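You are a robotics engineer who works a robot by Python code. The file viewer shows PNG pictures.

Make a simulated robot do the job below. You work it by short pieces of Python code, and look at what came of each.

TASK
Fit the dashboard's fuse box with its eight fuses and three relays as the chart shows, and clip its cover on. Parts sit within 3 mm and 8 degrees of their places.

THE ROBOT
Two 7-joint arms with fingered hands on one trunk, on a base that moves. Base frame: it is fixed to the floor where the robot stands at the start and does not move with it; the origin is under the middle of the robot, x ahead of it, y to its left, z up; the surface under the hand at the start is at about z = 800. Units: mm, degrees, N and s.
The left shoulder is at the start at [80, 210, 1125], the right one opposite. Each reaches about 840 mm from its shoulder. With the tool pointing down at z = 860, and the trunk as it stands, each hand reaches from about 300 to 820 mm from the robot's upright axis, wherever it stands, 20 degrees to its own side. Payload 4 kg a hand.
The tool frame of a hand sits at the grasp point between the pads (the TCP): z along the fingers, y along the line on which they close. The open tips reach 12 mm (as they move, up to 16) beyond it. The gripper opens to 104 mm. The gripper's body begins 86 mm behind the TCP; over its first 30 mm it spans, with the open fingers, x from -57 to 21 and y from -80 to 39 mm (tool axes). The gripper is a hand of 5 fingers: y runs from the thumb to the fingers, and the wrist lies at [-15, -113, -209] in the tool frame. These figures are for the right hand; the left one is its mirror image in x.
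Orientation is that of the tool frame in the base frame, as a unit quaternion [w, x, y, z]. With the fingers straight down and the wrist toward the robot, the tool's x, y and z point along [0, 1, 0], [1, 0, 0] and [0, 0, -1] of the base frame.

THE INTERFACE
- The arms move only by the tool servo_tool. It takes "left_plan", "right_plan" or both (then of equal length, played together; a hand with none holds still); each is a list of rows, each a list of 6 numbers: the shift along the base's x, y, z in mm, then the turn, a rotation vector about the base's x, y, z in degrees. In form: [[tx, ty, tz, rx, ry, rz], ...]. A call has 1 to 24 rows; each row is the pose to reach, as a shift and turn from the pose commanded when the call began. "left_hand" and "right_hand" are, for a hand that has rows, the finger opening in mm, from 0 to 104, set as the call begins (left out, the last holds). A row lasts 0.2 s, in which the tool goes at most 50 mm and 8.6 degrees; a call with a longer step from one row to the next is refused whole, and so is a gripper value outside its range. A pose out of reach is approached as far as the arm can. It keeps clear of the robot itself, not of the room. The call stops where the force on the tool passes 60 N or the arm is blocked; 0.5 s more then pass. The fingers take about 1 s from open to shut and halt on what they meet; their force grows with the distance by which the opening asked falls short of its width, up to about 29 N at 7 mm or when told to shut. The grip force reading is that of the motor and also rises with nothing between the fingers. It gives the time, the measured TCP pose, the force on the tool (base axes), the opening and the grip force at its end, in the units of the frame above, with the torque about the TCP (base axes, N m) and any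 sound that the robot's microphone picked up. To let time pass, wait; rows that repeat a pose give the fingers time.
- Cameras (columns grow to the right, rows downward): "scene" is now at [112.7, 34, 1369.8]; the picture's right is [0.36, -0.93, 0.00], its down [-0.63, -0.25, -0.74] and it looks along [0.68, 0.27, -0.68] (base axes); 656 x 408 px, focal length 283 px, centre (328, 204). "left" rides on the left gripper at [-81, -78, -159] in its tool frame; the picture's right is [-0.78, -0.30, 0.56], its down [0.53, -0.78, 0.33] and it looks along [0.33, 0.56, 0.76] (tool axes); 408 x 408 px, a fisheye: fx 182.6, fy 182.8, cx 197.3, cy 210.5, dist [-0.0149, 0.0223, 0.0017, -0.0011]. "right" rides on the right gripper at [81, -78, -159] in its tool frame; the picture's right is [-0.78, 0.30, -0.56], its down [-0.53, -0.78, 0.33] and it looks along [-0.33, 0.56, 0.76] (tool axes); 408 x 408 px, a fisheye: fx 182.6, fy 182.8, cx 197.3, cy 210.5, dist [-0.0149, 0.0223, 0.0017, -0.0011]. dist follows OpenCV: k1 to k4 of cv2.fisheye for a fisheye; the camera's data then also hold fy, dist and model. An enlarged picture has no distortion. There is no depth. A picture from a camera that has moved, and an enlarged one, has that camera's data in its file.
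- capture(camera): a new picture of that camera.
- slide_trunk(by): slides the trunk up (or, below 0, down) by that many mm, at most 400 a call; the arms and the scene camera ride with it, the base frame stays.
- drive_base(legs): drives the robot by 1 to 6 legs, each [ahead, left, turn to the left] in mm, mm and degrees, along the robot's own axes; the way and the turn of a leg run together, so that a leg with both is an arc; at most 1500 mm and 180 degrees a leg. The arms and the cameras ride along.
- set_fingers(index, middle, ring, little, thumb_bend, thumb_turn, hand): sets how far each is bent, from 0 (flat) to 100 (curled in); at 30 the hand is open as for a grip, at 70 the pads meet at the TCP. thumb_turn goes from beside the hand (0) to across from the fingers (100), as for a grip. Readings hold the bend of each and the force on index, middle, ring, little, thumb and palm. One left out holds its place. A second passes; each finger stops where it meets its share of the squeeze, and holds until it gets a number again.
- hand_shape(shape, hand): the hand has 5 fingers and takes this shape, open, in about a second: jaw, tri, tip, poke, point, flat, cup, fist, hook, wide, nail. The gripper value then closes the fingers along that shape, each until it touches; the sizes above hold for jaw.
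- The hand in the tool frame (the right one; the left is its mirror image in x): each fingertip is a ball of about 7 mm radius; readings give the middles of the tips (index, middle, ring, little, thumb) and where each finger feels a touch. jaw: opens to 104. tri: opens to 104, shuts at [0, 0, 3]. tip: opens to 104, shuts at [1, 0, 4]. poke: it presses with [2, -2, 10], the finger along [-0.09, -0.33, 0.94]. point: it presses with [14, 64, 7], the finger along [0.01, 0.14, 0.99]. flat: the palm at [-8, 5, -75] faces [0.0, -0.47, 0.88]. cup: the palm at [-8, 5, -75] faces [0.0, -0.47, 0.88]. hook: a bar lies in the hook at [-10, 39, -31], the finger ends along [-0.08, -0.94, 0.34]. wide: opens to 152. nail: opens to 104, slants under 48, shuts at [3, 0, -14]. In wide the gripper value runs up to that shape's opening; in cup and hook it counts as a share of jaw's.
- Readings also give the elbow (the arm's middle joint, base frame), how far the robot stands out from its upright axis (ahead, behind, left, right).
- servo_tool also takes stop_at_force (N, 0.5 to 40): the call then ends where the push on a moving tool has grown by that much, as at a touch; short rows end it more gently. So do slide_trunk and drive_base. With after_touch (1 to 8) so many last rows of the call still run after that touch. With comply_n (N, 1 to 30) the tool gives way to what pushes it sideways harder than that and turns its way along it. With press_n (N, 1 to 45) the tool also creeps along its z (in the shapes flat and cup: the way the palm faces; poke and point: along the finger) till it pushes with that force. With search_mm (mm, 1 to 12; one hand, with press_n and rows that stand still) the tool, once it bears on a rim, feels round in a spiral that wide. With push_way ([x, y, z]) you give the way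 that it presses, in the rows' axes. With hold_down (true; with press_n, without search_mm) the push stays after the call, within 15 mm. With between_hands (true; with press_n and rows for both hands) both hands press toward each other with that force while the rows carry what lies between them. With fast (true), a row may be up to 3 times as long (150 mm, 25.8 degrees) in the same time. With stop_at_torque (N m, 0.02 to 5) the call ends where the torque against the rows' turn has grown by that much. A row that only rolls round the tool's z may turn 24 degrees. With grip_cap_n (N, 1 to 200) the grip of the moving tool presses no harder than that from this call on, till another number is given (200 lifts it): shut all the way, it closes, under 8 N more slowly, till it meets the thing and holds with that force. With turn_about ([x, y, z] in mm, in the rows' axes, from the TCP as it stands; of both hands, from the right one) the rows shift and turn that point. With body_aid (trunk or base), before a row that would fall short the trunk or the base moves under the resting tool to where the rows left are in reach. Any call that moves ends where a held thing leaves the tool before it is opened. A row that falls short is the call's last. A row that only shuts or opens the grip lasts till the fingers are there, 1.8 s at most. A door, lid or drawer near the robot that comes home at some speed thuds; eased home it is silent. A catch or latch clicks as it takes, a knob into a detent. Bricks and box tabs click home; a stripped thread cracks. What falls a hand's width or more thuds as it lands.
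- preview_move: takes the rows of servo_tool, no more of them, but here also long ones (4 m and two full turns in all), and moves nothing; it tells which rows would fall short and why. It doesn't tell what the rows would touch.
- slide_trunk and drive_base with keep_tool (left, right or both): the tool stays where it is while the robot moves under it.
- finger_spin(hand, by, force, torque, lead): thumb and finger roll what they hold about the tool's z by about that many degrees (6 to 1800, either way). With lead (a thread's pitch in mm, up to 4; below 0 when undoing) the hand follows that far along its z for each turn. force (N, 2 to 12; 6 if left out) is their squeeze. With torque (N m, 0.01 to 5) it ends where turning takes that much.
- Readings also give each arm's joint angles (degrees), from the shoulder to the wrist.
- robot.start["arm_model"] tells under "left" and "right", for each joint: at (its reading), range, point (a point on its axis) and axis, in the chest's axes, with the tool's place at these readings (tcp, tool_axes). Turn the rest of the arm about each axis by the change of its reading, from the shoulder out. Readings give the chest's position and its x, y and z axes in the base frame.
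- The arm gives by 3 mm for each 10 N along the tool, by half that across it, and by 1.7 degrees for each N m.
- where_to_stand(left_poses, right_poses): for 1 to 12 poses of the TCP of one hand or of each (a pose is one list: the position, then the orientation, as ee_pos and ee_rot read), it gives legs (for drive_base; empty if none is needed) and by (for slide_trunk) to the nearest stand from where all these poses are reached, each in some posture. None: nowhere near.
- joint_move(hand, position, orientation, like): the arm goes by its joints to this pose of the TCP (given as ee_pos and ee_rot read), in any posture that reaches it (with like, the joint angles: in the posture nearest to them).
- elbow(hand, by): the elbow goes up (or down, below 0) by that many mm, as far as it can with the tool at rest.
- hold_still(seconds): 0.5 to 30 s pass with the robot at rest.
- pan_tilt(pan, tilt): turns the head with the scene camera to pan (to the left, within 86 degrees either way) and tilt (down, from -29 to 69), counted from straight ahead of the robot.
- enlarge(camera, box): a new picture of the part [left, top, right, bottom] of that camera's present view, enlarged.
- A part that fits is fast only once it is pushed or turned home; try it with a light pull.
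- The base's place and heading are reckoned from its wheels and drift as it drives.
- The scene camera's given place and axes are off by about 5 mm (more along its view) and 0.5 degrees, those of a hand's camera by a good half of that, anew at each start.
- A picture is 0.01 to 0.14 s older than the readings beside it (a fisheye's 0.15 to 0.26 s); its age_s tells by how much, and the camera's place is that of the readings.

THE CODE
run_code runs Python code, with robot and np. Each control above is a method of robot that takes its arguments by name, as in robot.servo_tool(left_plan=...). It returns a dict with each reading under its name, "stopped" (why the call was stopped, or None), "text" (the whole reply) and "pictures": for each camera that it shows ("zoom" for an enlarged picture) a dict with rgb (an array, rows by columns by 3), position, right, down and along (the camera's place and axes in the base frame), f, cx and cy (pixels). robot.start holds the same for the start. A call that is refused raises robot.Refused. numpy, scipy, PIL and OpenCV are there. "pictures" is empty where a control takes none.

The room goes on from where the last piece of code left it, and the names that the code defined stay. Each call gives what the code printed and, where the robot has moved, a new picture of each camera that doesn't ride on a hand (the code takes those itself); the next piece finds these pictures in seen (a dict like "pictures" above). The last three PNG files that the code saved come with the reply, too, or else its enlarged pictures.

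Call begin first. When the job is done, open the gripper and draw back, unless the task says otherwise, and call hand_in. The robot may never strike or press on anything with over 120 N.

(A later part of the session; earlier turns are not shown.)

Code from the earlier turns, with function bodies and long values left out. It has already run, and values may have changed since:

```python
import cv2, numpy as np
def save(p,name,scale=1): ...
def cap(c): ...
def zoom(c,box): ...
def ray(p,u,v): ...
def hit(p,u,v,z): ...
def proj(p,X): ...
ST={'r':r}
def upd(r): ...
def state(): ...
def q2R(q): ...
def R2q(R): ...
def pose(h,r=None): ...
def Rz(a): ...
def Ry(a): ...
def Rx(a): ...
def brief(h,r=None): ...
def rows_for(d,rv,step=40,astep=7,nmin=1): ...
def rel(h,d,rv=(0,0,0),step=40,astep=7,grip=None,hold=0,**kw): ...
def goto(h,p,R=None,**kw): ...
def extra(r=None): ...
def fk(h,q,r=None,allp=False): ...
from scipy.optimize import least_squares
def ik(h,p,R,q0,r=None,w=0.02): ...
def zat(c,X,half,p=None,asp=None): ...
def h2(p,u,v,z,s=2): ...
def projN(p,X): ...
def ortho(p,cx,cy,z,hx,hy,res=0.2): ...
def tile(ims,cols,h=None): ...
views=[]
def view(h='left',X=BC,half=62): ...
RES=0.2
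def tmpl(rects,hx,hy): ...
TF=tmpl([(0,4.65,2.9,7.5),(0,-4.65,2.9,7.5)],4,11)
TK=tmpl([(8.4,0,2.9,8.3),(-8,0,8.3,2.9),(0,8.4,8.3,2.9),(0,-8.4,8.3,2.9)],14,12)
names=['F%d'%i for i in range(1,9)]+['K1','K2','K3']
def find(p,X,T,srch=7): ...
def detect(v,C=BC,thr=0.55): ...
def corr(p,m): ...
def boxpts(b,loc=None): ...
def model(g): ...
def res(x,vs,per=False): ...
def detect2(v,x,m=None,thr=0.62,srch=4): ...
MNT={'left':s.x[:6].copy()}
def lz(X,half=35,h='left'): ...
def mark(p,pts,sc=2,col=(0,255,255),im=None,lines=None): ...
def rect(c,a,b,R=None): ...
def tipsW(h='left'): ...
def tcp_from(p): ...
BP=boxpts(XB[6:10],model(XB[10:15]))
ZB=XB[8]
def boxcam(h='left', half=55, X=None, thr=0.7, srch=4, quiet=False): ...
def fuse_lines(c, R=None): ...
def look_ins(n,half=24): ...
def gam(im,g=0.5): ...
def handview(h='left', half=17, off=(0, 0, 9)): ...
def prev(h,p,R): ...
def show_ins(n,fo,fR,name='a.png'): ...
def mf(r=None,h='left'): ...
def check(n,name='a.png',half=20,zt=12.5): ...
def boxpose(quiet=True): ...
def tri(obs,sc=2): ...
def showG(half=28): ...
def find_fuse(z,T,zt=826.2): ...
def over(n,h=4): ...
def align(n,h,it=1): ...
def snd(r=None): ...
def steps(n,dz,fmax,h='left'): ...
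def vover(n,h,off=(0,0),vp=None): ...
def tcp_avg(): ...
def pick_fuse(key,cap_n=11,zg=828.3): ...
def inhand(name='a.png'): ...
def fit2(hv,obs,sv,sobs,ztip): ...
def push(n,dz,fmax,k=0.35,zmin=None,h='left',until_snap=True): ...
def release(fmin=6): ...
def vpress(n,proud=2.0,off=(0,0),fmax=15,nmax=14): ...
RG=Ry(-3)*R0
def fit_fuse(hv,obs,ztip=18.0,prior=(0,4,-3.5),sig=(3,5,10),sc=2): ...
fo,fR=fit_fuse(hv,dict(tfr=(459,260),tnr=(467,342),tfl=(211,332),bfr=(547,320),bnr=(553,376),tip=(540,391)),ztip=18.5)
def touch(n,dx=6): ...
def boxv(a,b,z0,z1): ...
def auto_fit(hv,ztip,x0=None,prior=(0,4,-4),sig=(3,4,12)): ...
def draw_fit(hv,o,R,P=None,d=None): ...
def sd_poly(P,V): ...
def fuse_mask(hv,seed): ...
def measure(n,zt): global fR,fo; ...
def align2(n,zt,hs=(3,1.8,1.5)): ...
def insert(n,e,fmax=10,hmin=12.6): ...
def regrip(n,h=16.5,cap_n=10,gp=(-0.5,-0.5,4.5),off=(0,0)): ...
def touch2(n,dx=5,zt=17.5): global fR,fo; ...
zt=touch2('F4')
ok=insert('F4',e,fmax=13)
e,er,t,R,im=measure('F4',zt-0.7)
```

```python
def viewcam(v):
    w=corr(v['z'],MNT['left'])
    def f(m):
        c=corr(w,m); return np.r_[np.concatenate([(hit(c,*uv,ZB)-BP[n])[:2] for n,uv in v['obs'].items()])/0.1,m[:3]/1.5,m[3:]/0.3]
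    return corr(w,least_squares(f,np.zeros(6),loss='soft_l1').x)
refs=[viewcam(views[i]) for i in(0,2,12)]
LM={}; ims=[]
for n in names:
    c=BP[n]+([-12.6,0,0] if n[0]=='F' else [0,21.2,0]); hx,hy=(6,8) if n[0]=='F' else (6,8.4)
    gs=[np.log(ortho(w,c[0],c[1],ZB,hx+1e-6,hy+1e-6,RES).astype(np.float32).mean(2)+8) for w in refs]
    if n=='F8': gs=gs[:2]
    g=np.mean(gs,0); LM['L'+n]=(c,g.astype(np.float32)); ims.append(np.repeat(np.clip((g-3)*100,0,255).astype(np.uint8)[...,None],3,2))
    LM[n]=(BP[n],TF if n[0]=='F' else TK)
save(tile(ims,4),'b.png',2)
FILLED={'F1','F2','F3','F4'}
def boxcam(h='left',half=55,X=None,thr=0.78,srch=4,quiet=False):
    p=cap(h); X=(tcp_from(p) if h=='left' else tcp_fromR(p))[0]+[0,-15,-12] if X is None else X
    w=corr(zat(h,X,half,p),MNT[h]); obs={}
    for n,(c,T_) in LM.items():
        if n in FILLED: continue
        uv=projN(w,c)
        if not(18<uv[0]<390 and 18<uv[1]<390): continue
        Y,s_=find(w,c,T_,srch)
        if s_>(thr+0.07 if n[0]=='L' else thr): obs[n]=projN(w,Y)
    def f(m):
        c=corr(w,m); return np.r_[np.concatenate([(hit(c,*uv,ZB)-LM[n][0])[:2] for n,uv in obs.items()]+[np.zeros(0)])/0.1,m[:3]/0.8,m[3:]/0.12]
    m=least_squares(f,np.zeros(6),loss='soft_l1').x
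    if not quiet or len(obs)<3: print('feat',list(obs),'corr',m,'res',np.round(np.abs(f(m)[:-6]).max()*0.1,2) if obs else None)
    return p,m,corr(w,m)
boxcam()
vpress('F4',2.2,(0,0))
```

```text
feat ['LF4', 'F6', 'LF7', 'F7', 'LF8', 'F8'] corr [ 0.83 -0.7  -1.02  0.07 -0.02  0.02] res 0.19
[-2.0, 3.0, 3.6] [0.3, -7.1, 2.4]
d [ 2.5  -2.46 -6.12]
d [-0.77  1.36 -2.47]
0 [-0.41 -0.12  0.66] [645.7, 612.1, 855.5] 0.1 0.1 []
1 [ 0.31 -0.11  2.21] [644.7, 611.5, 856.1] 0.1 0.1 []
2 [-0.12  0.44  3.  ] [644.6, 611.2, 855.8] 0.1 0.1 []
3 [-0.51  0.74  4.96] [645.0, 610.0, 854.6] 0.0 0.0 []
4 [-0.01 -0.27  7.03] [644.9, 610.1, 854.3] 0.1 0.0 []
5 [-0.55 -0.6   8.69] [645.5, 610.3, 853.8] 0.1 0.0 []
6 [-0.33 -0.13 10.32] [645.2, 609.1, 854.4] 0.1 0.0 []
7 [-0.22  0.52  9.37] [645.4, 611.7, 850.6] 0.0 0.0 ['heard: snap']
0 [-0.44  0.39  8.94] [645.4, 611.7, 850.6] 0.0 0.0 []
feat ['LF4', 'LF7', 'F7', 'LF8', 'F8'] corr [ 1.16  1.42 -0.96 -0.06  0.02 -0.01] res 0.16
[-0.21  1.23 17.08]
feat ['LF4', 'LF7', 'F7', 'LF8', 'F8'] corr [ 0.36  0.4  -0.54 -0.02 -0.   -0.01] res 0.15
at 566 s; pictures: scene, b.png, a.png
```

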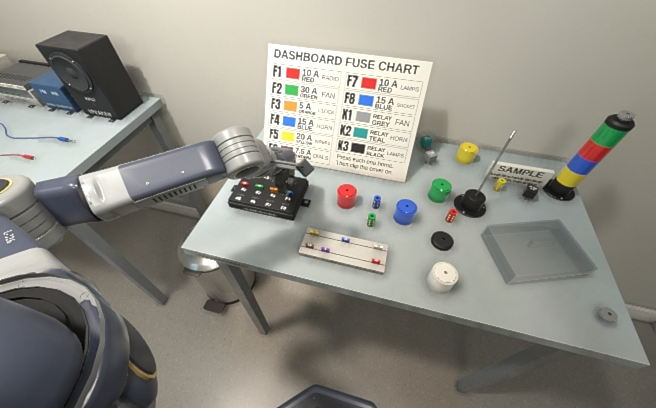

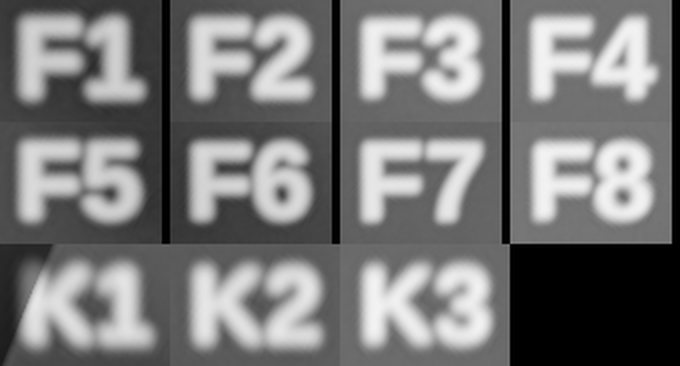

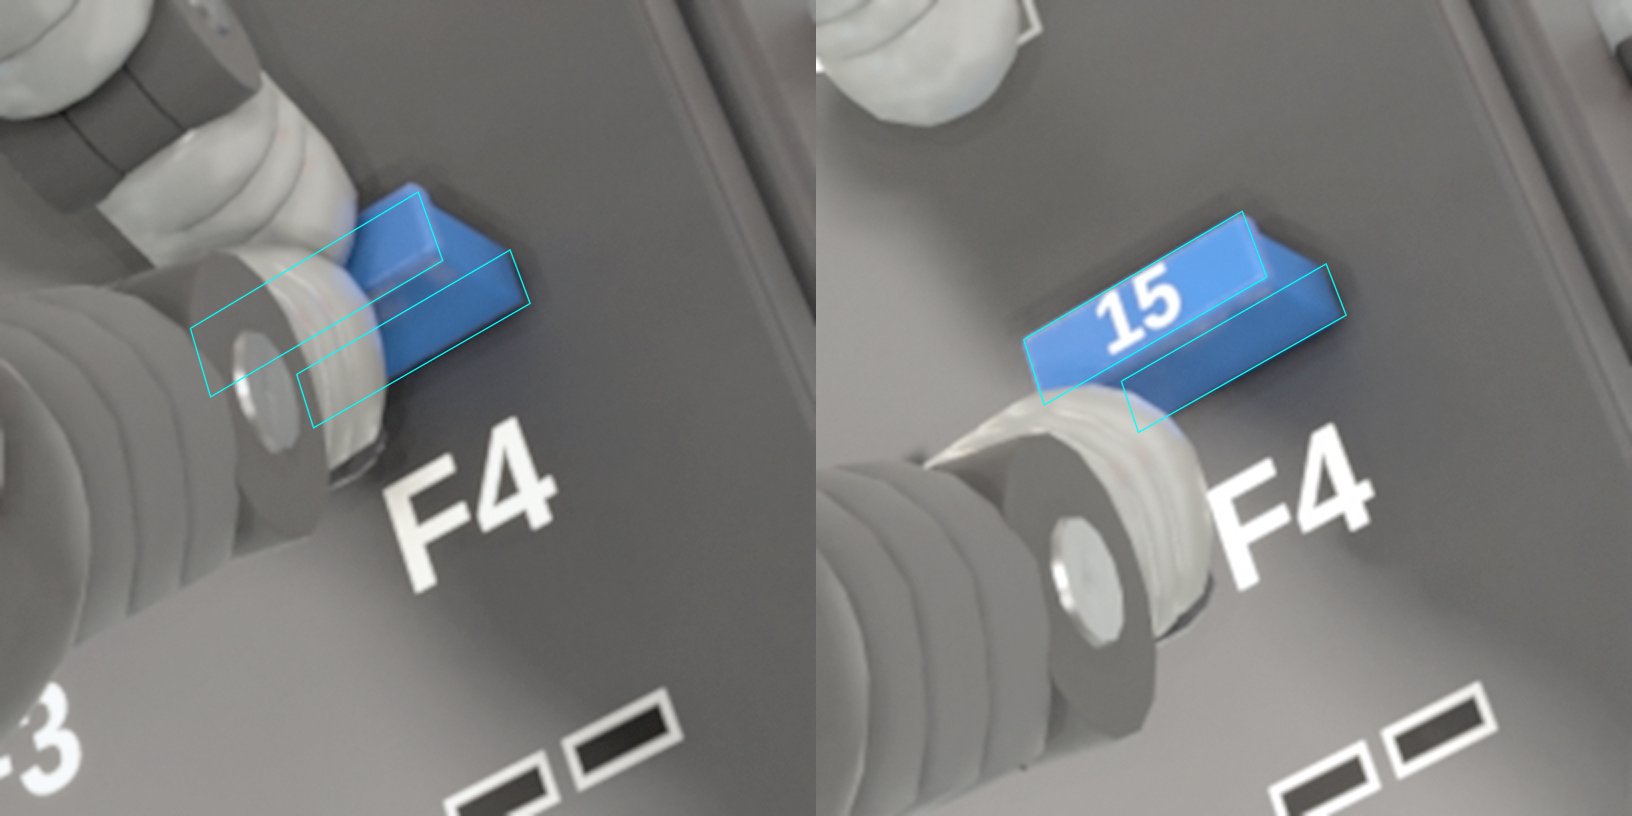

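```python
c=LM['LK1'][0]; LM['LK1']=(c,np.mean([np.log(ortho(w,c[0],c[1],ZB,6+1e-6,8.4+1e-6,RES).astype(np.float32).mean(2)+8) for w in refs[:2]],0).astype(np.float32))
def release(fmin=6,op=13):
    for i in range(10):
        f=mf()[2]
        if f<fmin: break
        rel('left',[0,0,min(3,max(0.8,(f-fmin+1.5)*0.4))],hold=3); print('unload',mf(),snd())
    rows=[[0,0,min(3,0.7*(i+1)),0,0,0] for i in range(6)]
    r=upd(robot.servo_tool(left_plan=rows,left_hand=op)); print(mf(),snd(),r['left_finger forces'])
    r=rel('left',[0,0,19],step=5,hold=1); state()
GP=np.array([-0.8,0.3,4.5])
pick_fuse('y',cap_n=10,zg=827.6)
zt=touch2('F5',dx=-5); e=align2('F5',zt)
```

```text
fuse [555.05 518.4  826.2 ] d [  1.46  -0.44 -22.6 ]
fuse [555.05 517.8  826.2 ] d [ 1.14 -0.09 -6.78]
down [ 0.5   0.37 -0.4 ] 827.9536935868905
grip 3.4 [9.4, 0.0, 0.0, 0.0, 8.2, 0.1] [-2.3, 5.4, 2.7] [0.8, -8.6, 2.2] [ 0.46  0.06 -0.1 ]
tcp z 827.8613519466431
lift 3.4 [8.7, 0.0, 0.1, 0.0, 8.4, 0.0] [-2.3, 5.4, 2.7] [0.8, -8.6, 2.2]
fit [-1.22 -1.28 -2.5   3.76 -4.07] on-edge 90 / 220 max out 1.0
tips-slot [-5.77 -3.2  20.09] rot [-2.11  0.59 -4.15]
fit [-0.71 -1.24 -0.68  7.46 -4.24] on-edge 87 / 217 max out 0.5
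tips-slot [-5.3   1.23 15.44] rot [ 1.59  4.02 -0.05]
touch 5 [0.03 0.19 1.11]
fit [-0.19 -1.44  0.56  7.8  -3.51] on-edge 82 / 210 max out 1.8
tips-slot [-4.85  0.69 -0.11] rot [1.04 0.19 0.68]
ztip 17.668469034644854
fit [-0.43 -1.77  0.08  8.36 -3.19] on-edge 82 / 209 max out 1.1
tips-slot [-4.62  0.22  1.99] rot [0.53 0.84 0.95]
fit [ -1.08  -2.66  -0.08   9.14 -13.04] on-edge 90 / 220 max out 1.7
tips-slot [-0.18 -0.34  1.98] rot [ 0.78  0.74 -9.36]
fit [-0.75 -2.5  -0.47  9.16 -6.73] on-edge 91 / 216 max out 1.5
tips-slot [0.84 0.41 2.3 ] rot [-0.96 -0.11  6.04]
fit [-1.57 -2.23 -0.84  8.18 -1.08] on-edge 78 / 213 max out 2.6
tips-slot [-0.83 -1.65  1.36] rot [-0.81 -1.19  5.63]
at 599 s; pictures: scene, b.png, a.png
```

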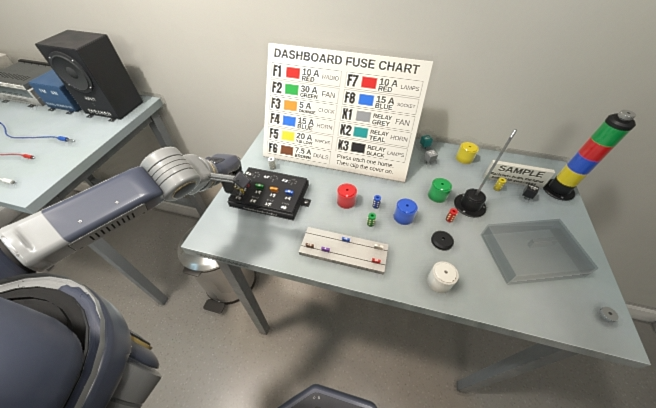

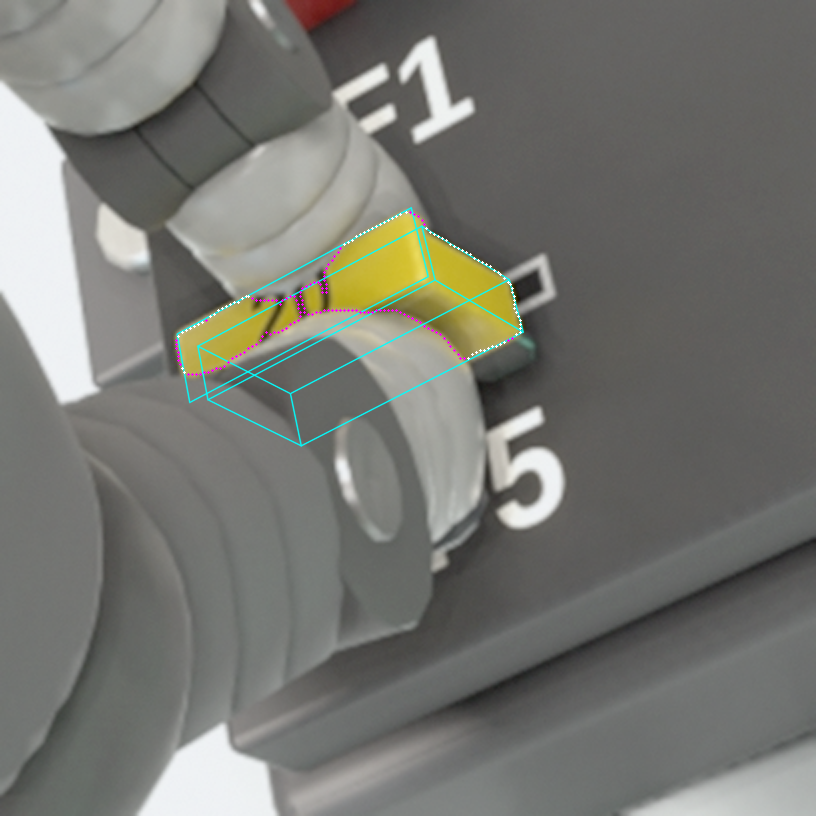

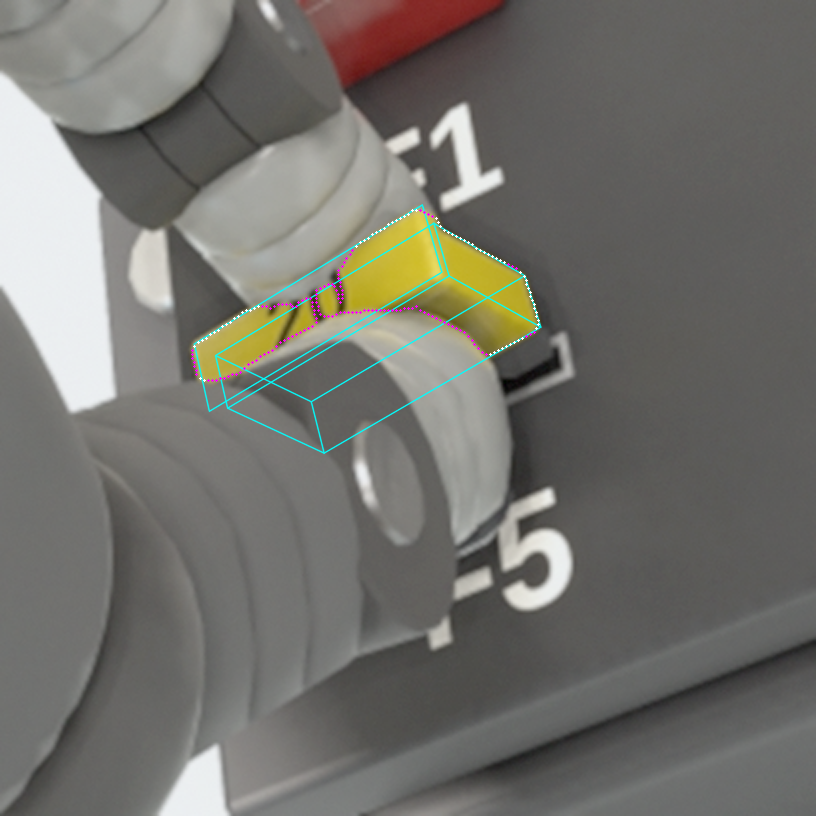

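```python
for i in range(3):
    robot.hold_still(seconds=1); e,er,t,R,im=measure('F5',zt); print(ST['r']['left_fingertips'][0],ST['r']['left_fingertips'][4],ST['r']['left_bend'])
e=align2('F5',zt,hs=(1.8,1.5))
```

```text
fit [-1.47 -2.33 -0.74  8.37 -1.3 ] on-edge 77 / 210 max out 2.5
tips-slot [-0.92 -1.54  1.35] rot [-0.7  -0.99  5.42]
[-2.3, 4.3, 4.4] [-1.3, -9.1, 1.7] [70.0, 100.0, 100.0, 100.0, 67.0, 100.0]
fit [-1.26 -1.81 -0.73  5.26 -3.89] on-edge 83 / 214 max out 2.5
tips-slot [-0.35 -1.3   1.47] rot [-0.29 -4.1   2.83]
[-2.3, 4.3, 4.4] [-2.1, -9.3, 2.9] [70.0, 100.0, 100.0, 100.0, 68.0, 100.0]
fit [-0.98 -2.04 -0.43  7.62 -3.41] on-edge 79 / 214 max out 2.3
tips-slot [-0.77 -0.98  1.36] rot [-0.17 -1.7   3.34]
[-2.3, 4.3, 4.4] [-0.7, -8.8, 2.2] [70.0, 100.0, 100.0, 100.0, 67.0, 100.0]
fit [-0.97 -2.03 -0.42  7.64 -3.48] on-edge 79 / 214 max out 2.3
tips-slot [-0.68 -1.    1.41] rot [-0.15 -1.69  3.27]
fit [-1.02 -2.12 -0.57  7.98 -3.44] on-edge 84 / 214 max out 1.9
tips-slot [0.19 0.37 1.94] rot [-0.29  0.53  0.02]
fit [-0.7  -2.13 -0.45  8.08 -4.91] on-edge 80 / 219 max out 2.6
tips-slot [-0.02  0.21  1.66] rot [-0.07  0.63 -1.43]
at 607 s; pictures: scene, a.png
```

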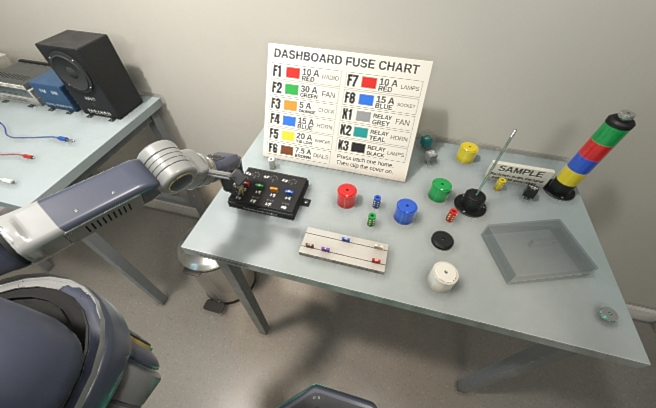

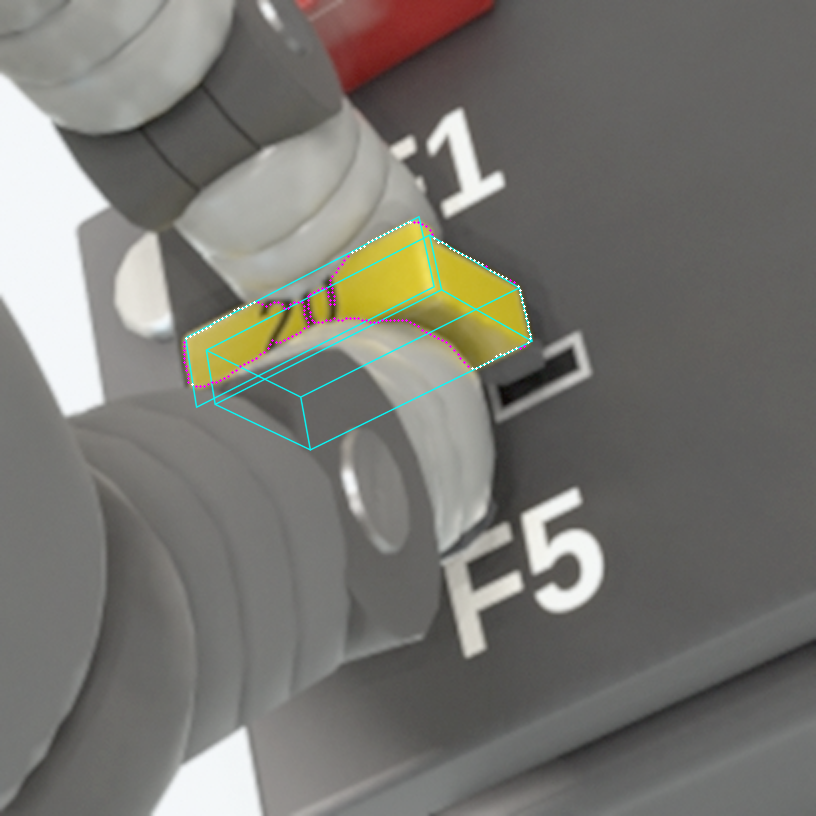

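```python
ok=insert('F5',e,fmax=13); print(ok)
e,er,t,R,im=measure('F5',zt-1); save(im,'b.png')
if ok is not None:
    FILLED.add('F5'); release(); z=check('F5')
```

```text
0 F [-0.14 -0.42 -0.31] h 18.8 lat [0.07 0.04] 8.2 8.4
1 F [ 0.85 -0.01  1.64] h 17.8 lat [ 0.42 -0.53] 8.4 8.0
2 F [ 0.54 -0.16  1.96] h 16.8 lat [ 0.4  -0.17] 8.7 8.2
3 F [-0.91  0.35  3.1 ] h 16.5 lat [ 0.16 -0.19] 8.2 8.9
4 F [-0.9   0.46  4.8 ] h 15.8 lat [0.39 0.1 ] 8.5 8.8
5 F [-1.01  0.3   5.05] h 15.5 lat [-0.05  0.39] 8.4 9.6
6 F [-1.82 -0.57  6.29] h 14.7 lat [-0.74  0.5 ] 8.2 10.7
7 F [-1.67  0.05  8.15] h 14.2 lat [-0.41  0.57] 8.9 10.6
8 F [-0.57 -0.46  8.02] h 13.9 lat [-0.12  0.1 ] 9.2 10.0
9 F [-0.74 -0.62 10.03] h 13.5 lat [-0.05 -0.08] 9.5 10.7
10 F [-1.84 -0.28 11.53] h 12.7 lat [-0.48  0.21] 9.2 13.1
11 F [-1.   -0.57 11.54] h 12.4 lat [-0.22  0.09] 10.0 14.2
False
fit [ 0.16 -1.81  1.45 12.56 -3.97] on-edge 66 / 220 max out 3.0
tips-slot [ 0.45  0.83 -4.35] rot [ 1.65  4.76 -0.51]
unload [-0.46 -0.21  8.82] []
unload [ 0.92 -0.33  5.14] []
[ 0.4 -0.5  1.7] [] [0.0, 0.0, 0.1, 0.1, 3.0, 0.0]
feat ['LF1', 'LF2', 'LF3', 'LF5', 'LF6', 'F6', 'LF7', 'F7', 'LK1'] corr [ 0.29  0.7  -0.91  0.15 -0.13  0.07] res 0.09
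at 630 s; pictures: scene, b.png, a.png
```

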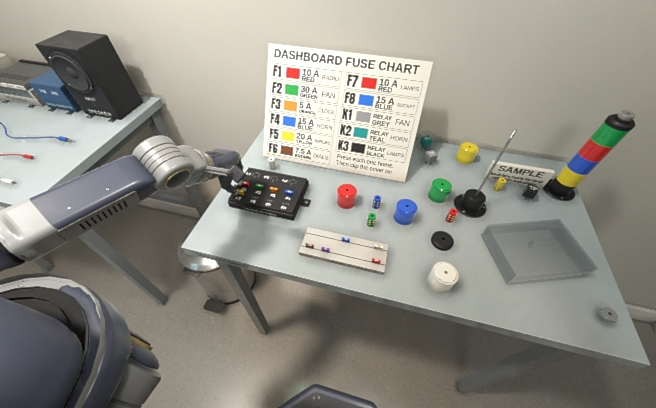

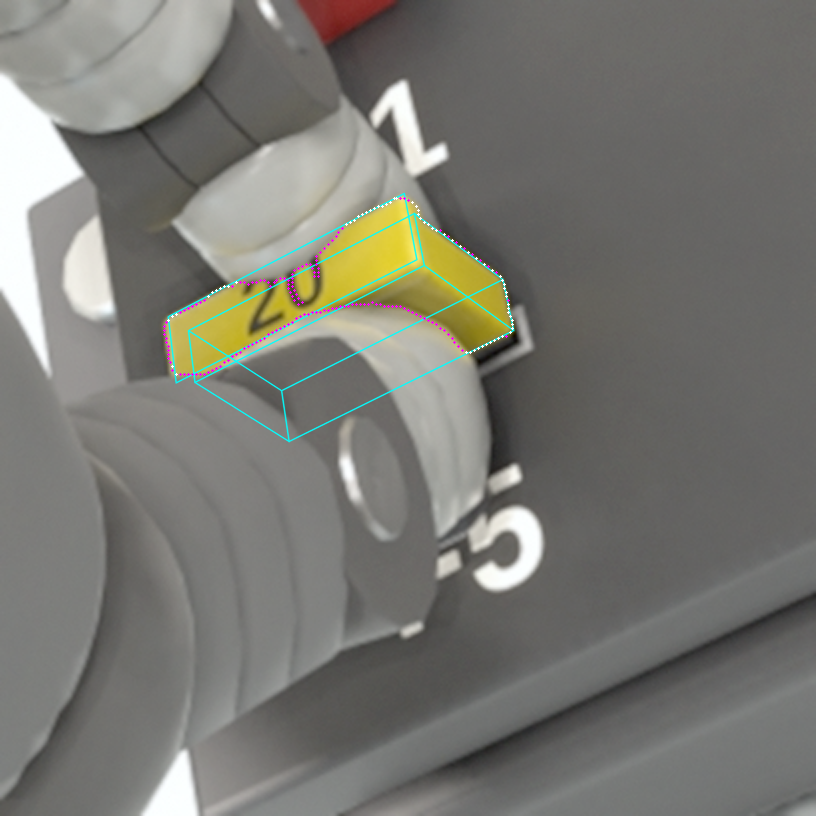

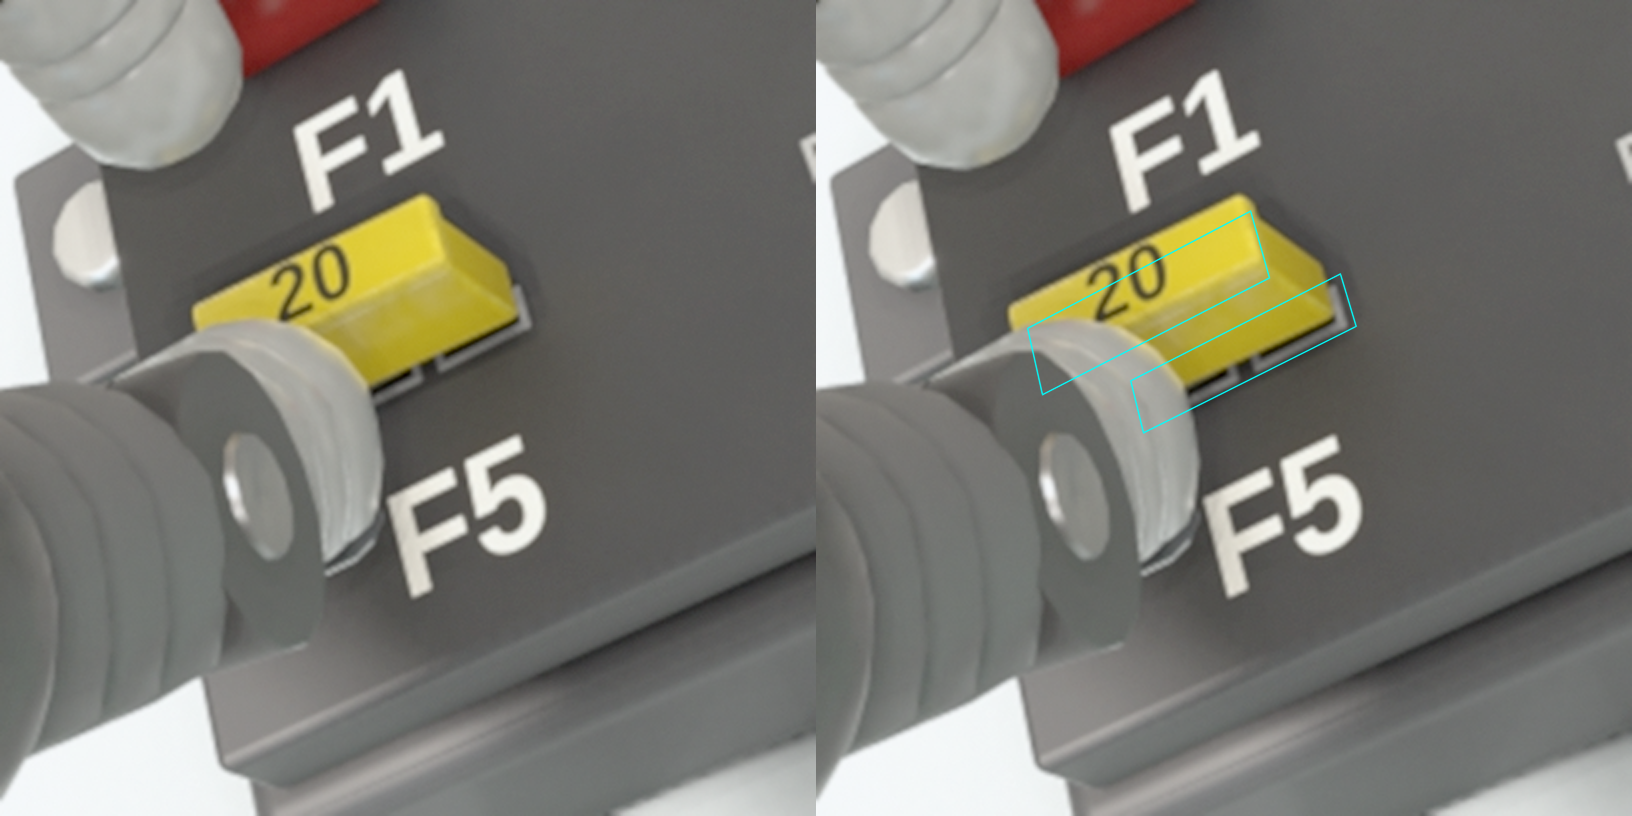

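```python
vpress('F5',2.6,(0.1,0))
```

```text
[-2.3, 5.3, 3.8] [0.4, -4.1, 3.3]
d [ 0.64 -0.5  -6.38]
d [-0.34  0.27 -1.66]
0 [-0.33  0.06  0.2 ] [613.5, 730.2, 856.9] 0.0 0.1 []
1 [-0.14  0.38  2.13] [613.3, 729.5, 856.9] 0.1 0.0 []
2 [-0.87  0.06  3.63] [613.1, 729.2, 856.7] 0.1 0.0 []
3 [-1.25 -0.09  6.26] [613.2, 729.7, 855.2] 0.0 0.1 []
4 [-1.02  0.6   9.05] [613.6, 728.7, 855.0] 0.0 16.8 []
5 [-1.26  0.22 10.74] [612.8, 728.4, 854.8] 0.1 17.7 []
6 [-1.48  0.79  9.02] [613.4, 731.4, 852.2] 0.0 15.6 []
7 [-1.47  1.18  9.28] [613.4, 730.7, 852.7] 0.1 14.7 ['heard: snap']
0 [-1.75  0.79 10.9 ] [613.2, 730.3, 852.3] 0.0 16.0 []
feat ['LF2', 'LF3', 'LF5', 'LF6', 'F6', 'LF7', 'F7', 'LK1'] corr [ 1.14  0.59 -1.51  0.05 -0.1   0.03] res 0.09
[-0.54  0.32 18.48]
feat ['LF1', 'LF2', 'LF3', 'LF5', 'LF6', 'F6', 'LF7', 'F7', 'K1'] corr [ 0.27  1.01 -1.18  0.09 -0.04  0.08] res 0.12
at 649 s; pictures: scene, a.png
```

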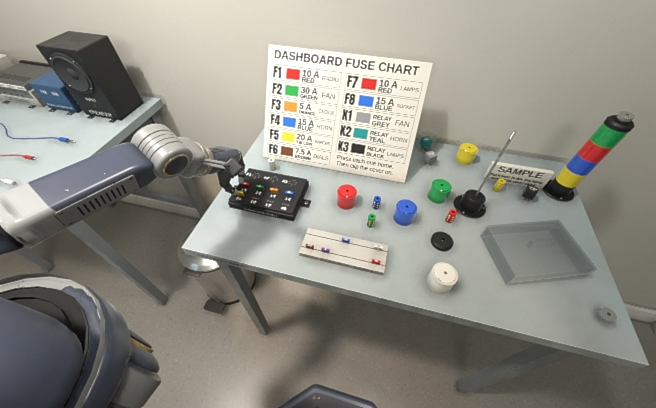

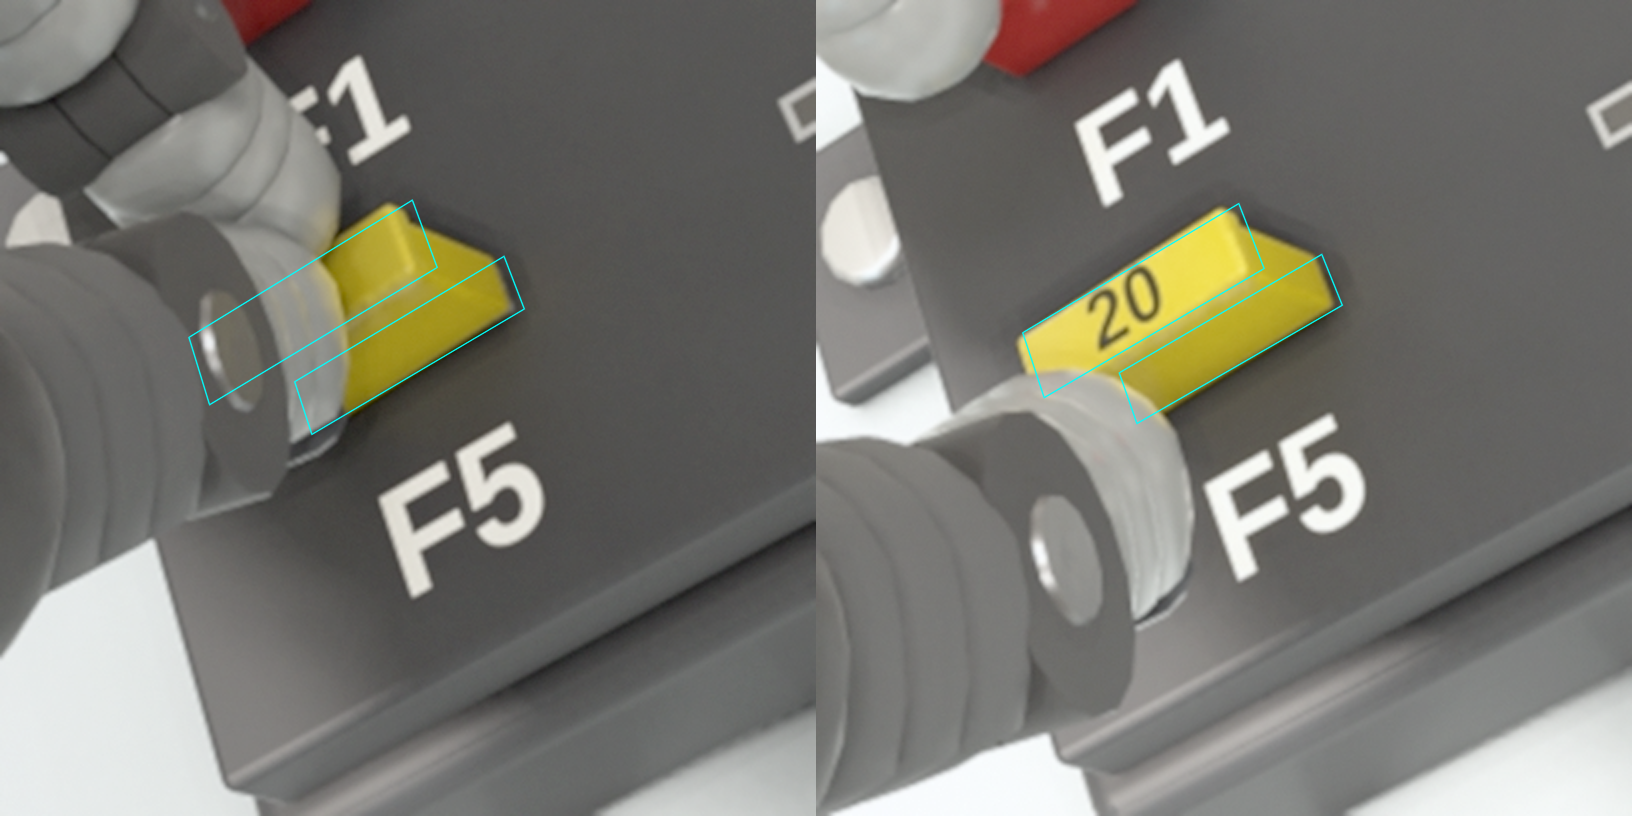

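```python
pick_fuse('br',cap_n=10,zg=827.6)
zt=touch2('F6',dx=-5); e=align2('F6',zt)
```

```text
fuse [519.05 516.9  826.2 ] d [ -0.86  -2.39 -18.01]
fuse [519.95 518.   826.2 ] d [ 0.64  1.55 -8.28]
down [ 0.1   0.02 -0.1 ] 826.4099086707388
adj [ 0.07  0.09 -0.12] 827.761056948025
grip 1.2 [8.6, 0.0, 0.0, 0.1, 9.4, 0.0] [-2.5, 5.0, 3.5] [-0.1, -9.1, 2.3] [-0.1   0.02  0.07]
tcp z 827.749215280834
lift 1.2 [8.9, 0.0, 0.0, 0.0, 9.1, 0.0] [-0.7, 5.3, 3.9] [-0.1, -9.1, 2.3]
fit [  2.96   1.78   7.33  11.12 -12.73] on-edge 7 / 216 max out 16.3
tips-slot [-2.12  2.61 19.81] rot [  7.88   7.97 -12.5 ]
fit [ 0.11 -1.59 -0.99  4.99 -2.52] on-edge 68 / 208 max out 0.7
tips-slot [-6.6  -4.51 17.41] rot [-8.43 -6.56  9.86]
touch 5 [-0.66  0.36  3.16]
fit [ 0.24 -1.59 -1.18  7.71 -0.98] on-edge 68 / 208 max out 0.9
tips-slot [-6.03 -0.26 -0.19] rot [-0.56  2.58  1.43]
ztip 18.10291550854337
fit [ 0.57 -1.16 -1.25  6.84 -2.63] on-edge 66 / 196 max out 0.9
tips-slot [-5.5   1.65  1.68] rot [-0.44  1.85 -0.24]
fit [ 0.73 -1.12 -0.87  6.72 -2.23] on-edge 64 / 187 max out 0.7
tips-slot [ 0.01 -0.83  2.61] rot [0.53 0.08 0.24]
fit [ 0.87 -1.27 -0.2   7.29 -1.92] on-edge 63 / 188 max out 1.1
tips-slot [-0.49 -0.06  2.04] rot [1.12 0.64 0.56]
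fit [ 0.42 -1.16 -0.77  7.37 -1.11] on-edge 66 / 194 max out 1.0
tips-slot [0.09 0.   1.05] rot [-0.54  0.01  0.99]
at 683 s; pictures: scene, b.png, a.png
```

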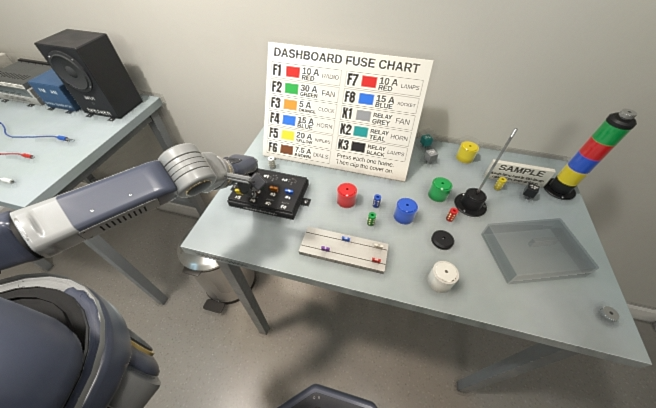

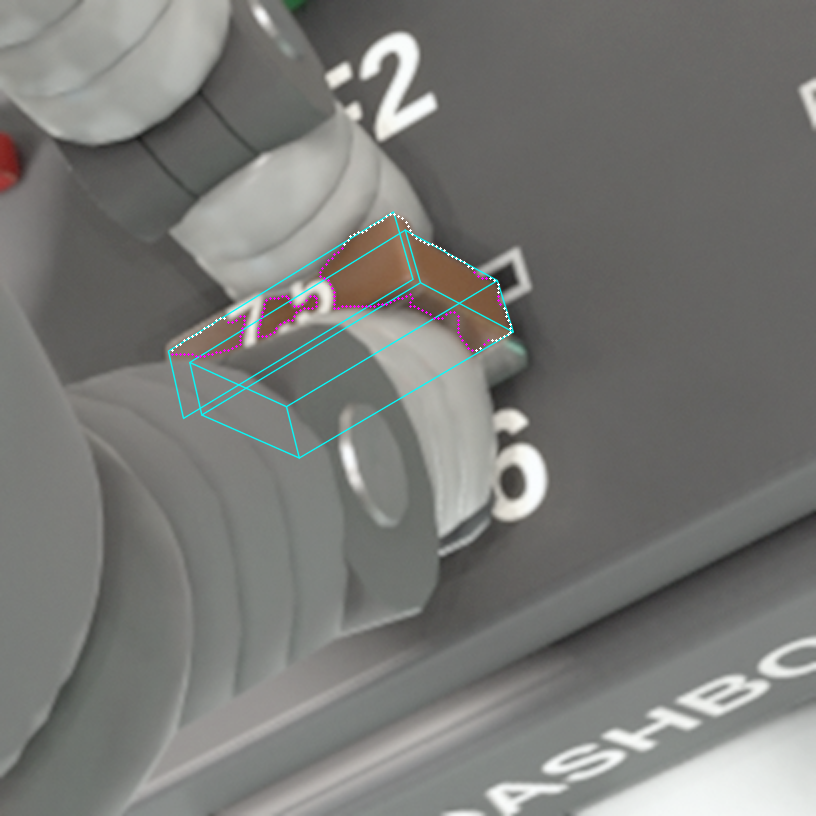

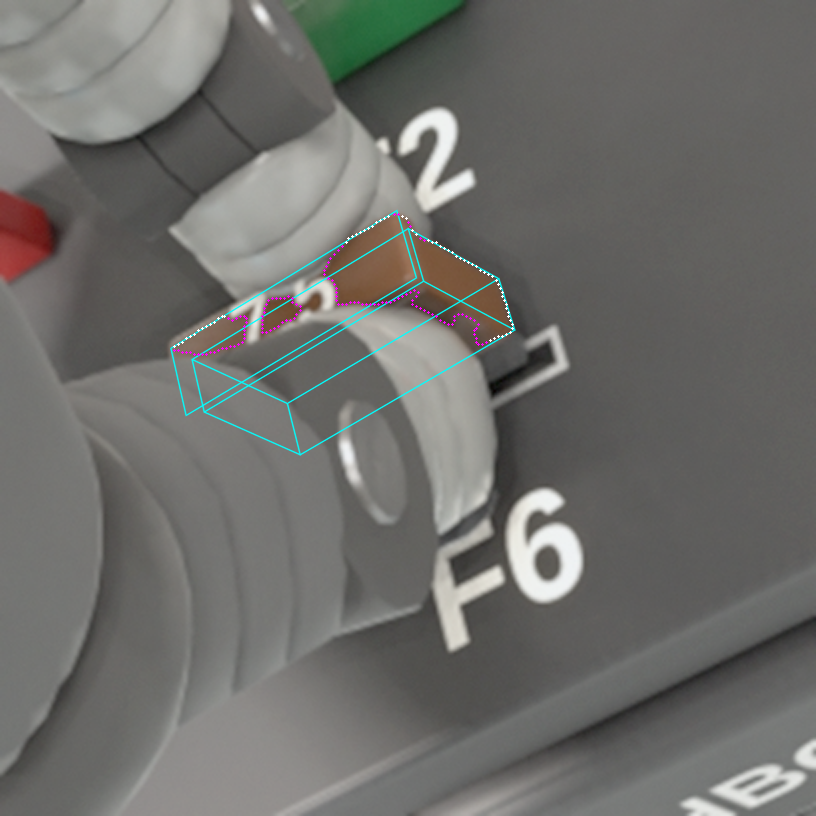

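```python
ok=insert('F6',e,fmax=13); print(ok)
if ok is not None:
    FILLED.add('F6'); release(); z=check('F6')
else:
    e,er,t,R,im=measure('F6',zt-1); save(im,'b.png')
```

```text
0 F [0.15 0.55 0.33] h 18.7 lat [-0.01  0.29] 9.1 9.4
1 F [0.78 0.09 1.04] h 18.4 lat [ 0.27 -0.25] 9.3 9.3
2 F [-0.38 -0.57  1.86] h 17.7 lat [-0.2  -0.03] 8.9 10.0
3 F [-0.82  0.01  4.03] h 16.6 lat [-0.09  0.4 ] 9.2 10.1
4 F [-1.07 -0.36  4.35] h 16.2 lat [-0.46  0.11] 9.1 10.7
5 F [-0.85 -0.58  6.21] h 15.5 lat [-0.25  0.33] 9.5 10.9
6 F [-1.42 -0.29  7.43] h 14.3 lat [-0.8  0.5] 9.4 11.8
7 F [-0.06  0.74  8.28] h 13.7 lat [0.05 0.23] 10.1 10.7
8 F [-0.68  0.55  8.55] h 13.3 lat [-0.04 -0.1 ] 10.1 11.4
9 F [-1.13  0.66 10.26] h 12.9 lat [0.13 0.03] 10.3 12.1
10 F [-0.27  0.72 12.76] h 12.8 lat [0.89 0.22] 10.8 14.3
11 F [-2.39  2.39 14.91] h 12.4 lat [0.25 0.2 ] 9.9 17.2
False
unload [-0.91  1.94 10.1 ] []
unload [-0.17  0.8   6.16] []
unload [0.14 0.81 4.16] []
[ 0.4 -1.   3.3] [] [0.0, 0.0, 0.1, 0.0, 3.3, 0.0]
feat ['LF2', 'LF3', 'LF4', 'LF6', 'LF7', 'F7', 'LF8', 'F8', 'LK2'] corr [ 0.68  1.41 -1.02  0.02 -0.14 -0.06] res 0.08
at 706 s; pictures: scene, a.png
```

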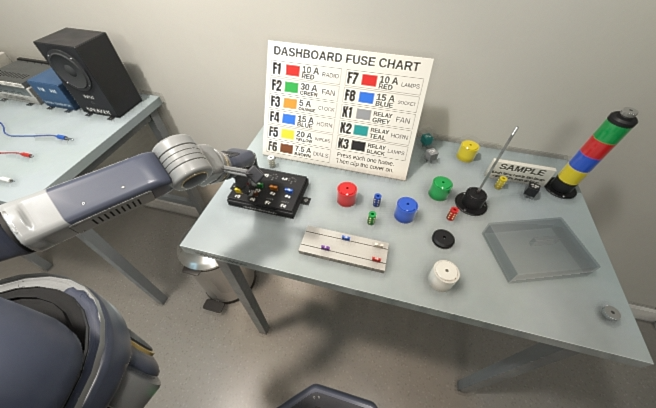

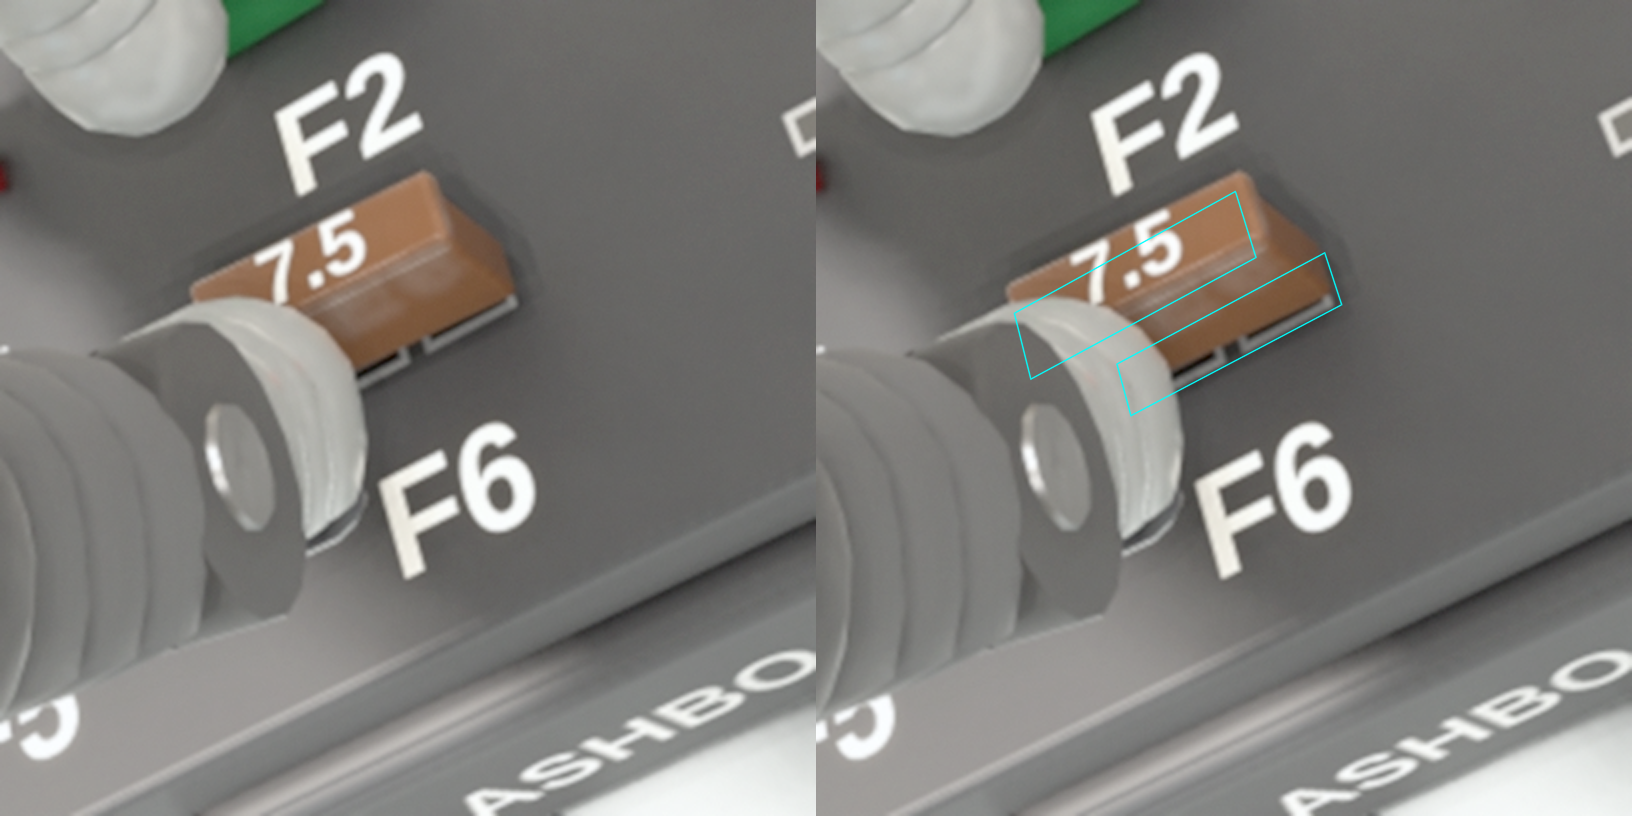

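```python
vpress('F6',2.0,(0.1,-0.2))
```

```text
[-1.2, 4.9, 3.2] [-0.7, -4.1, 2.6]
d [ 0.61  0.62 -6.69]
d [-0.28 -0.84 -1.47]
0 [ 0.06  0.   -0.03] [612.8, 691.1, 856.6] 0.0 0.0 []
1 [ 0.05 -0.01  0.97] [612.6, 690.6, 856.3] 0.0 0.0 []
2 [-0.38  0.06  3.27] [612.5, 690.2, 855.4] 0.1 0.0 []
3 [-0.48 -0.27  4.72] [612.2, 690.4, 855.1] 0.1 0.0 []
4 [-1.24  0.23  6.96] [613.9, 689.9, 854.9] 0.0 0.0 []
5 [-1.37  0.66  9.09] [613.9, 689.7, 854.6] 0.0 17.0 []
6 [-1.34  1.08  9.41] [612.3, 691.2, 853.2] 0.1 16.2 []
7 [-1.21  1.34  8.71] [612.0, 690.6, 851.9] 0.0 14.2 ['heard: snap']
0 [-1.69  1.36  9.16] [612.2, 690.1, 851.5] 0.0 14.5 []
feat ['LF3', 'LF4', 'LF5', 'LF6', 'LF7', 'F7', 'LF8', 'F8', 'LK2'] corr [ 0.73  1.2   0.08  0.1  -0.16 -0.05] res 0.11
[-0.77 -0.53 18.57]
feat ['LF2', 'LF3', 'LF4', 'LF6', 'LF7', 'F7', 'LF8', 'F8', 'LK2'] corr [ 0.55  1.06 -0.54  0.02 -0.11 -0.01] res 0.08
at 725 s; pictures: scene, a.png
```

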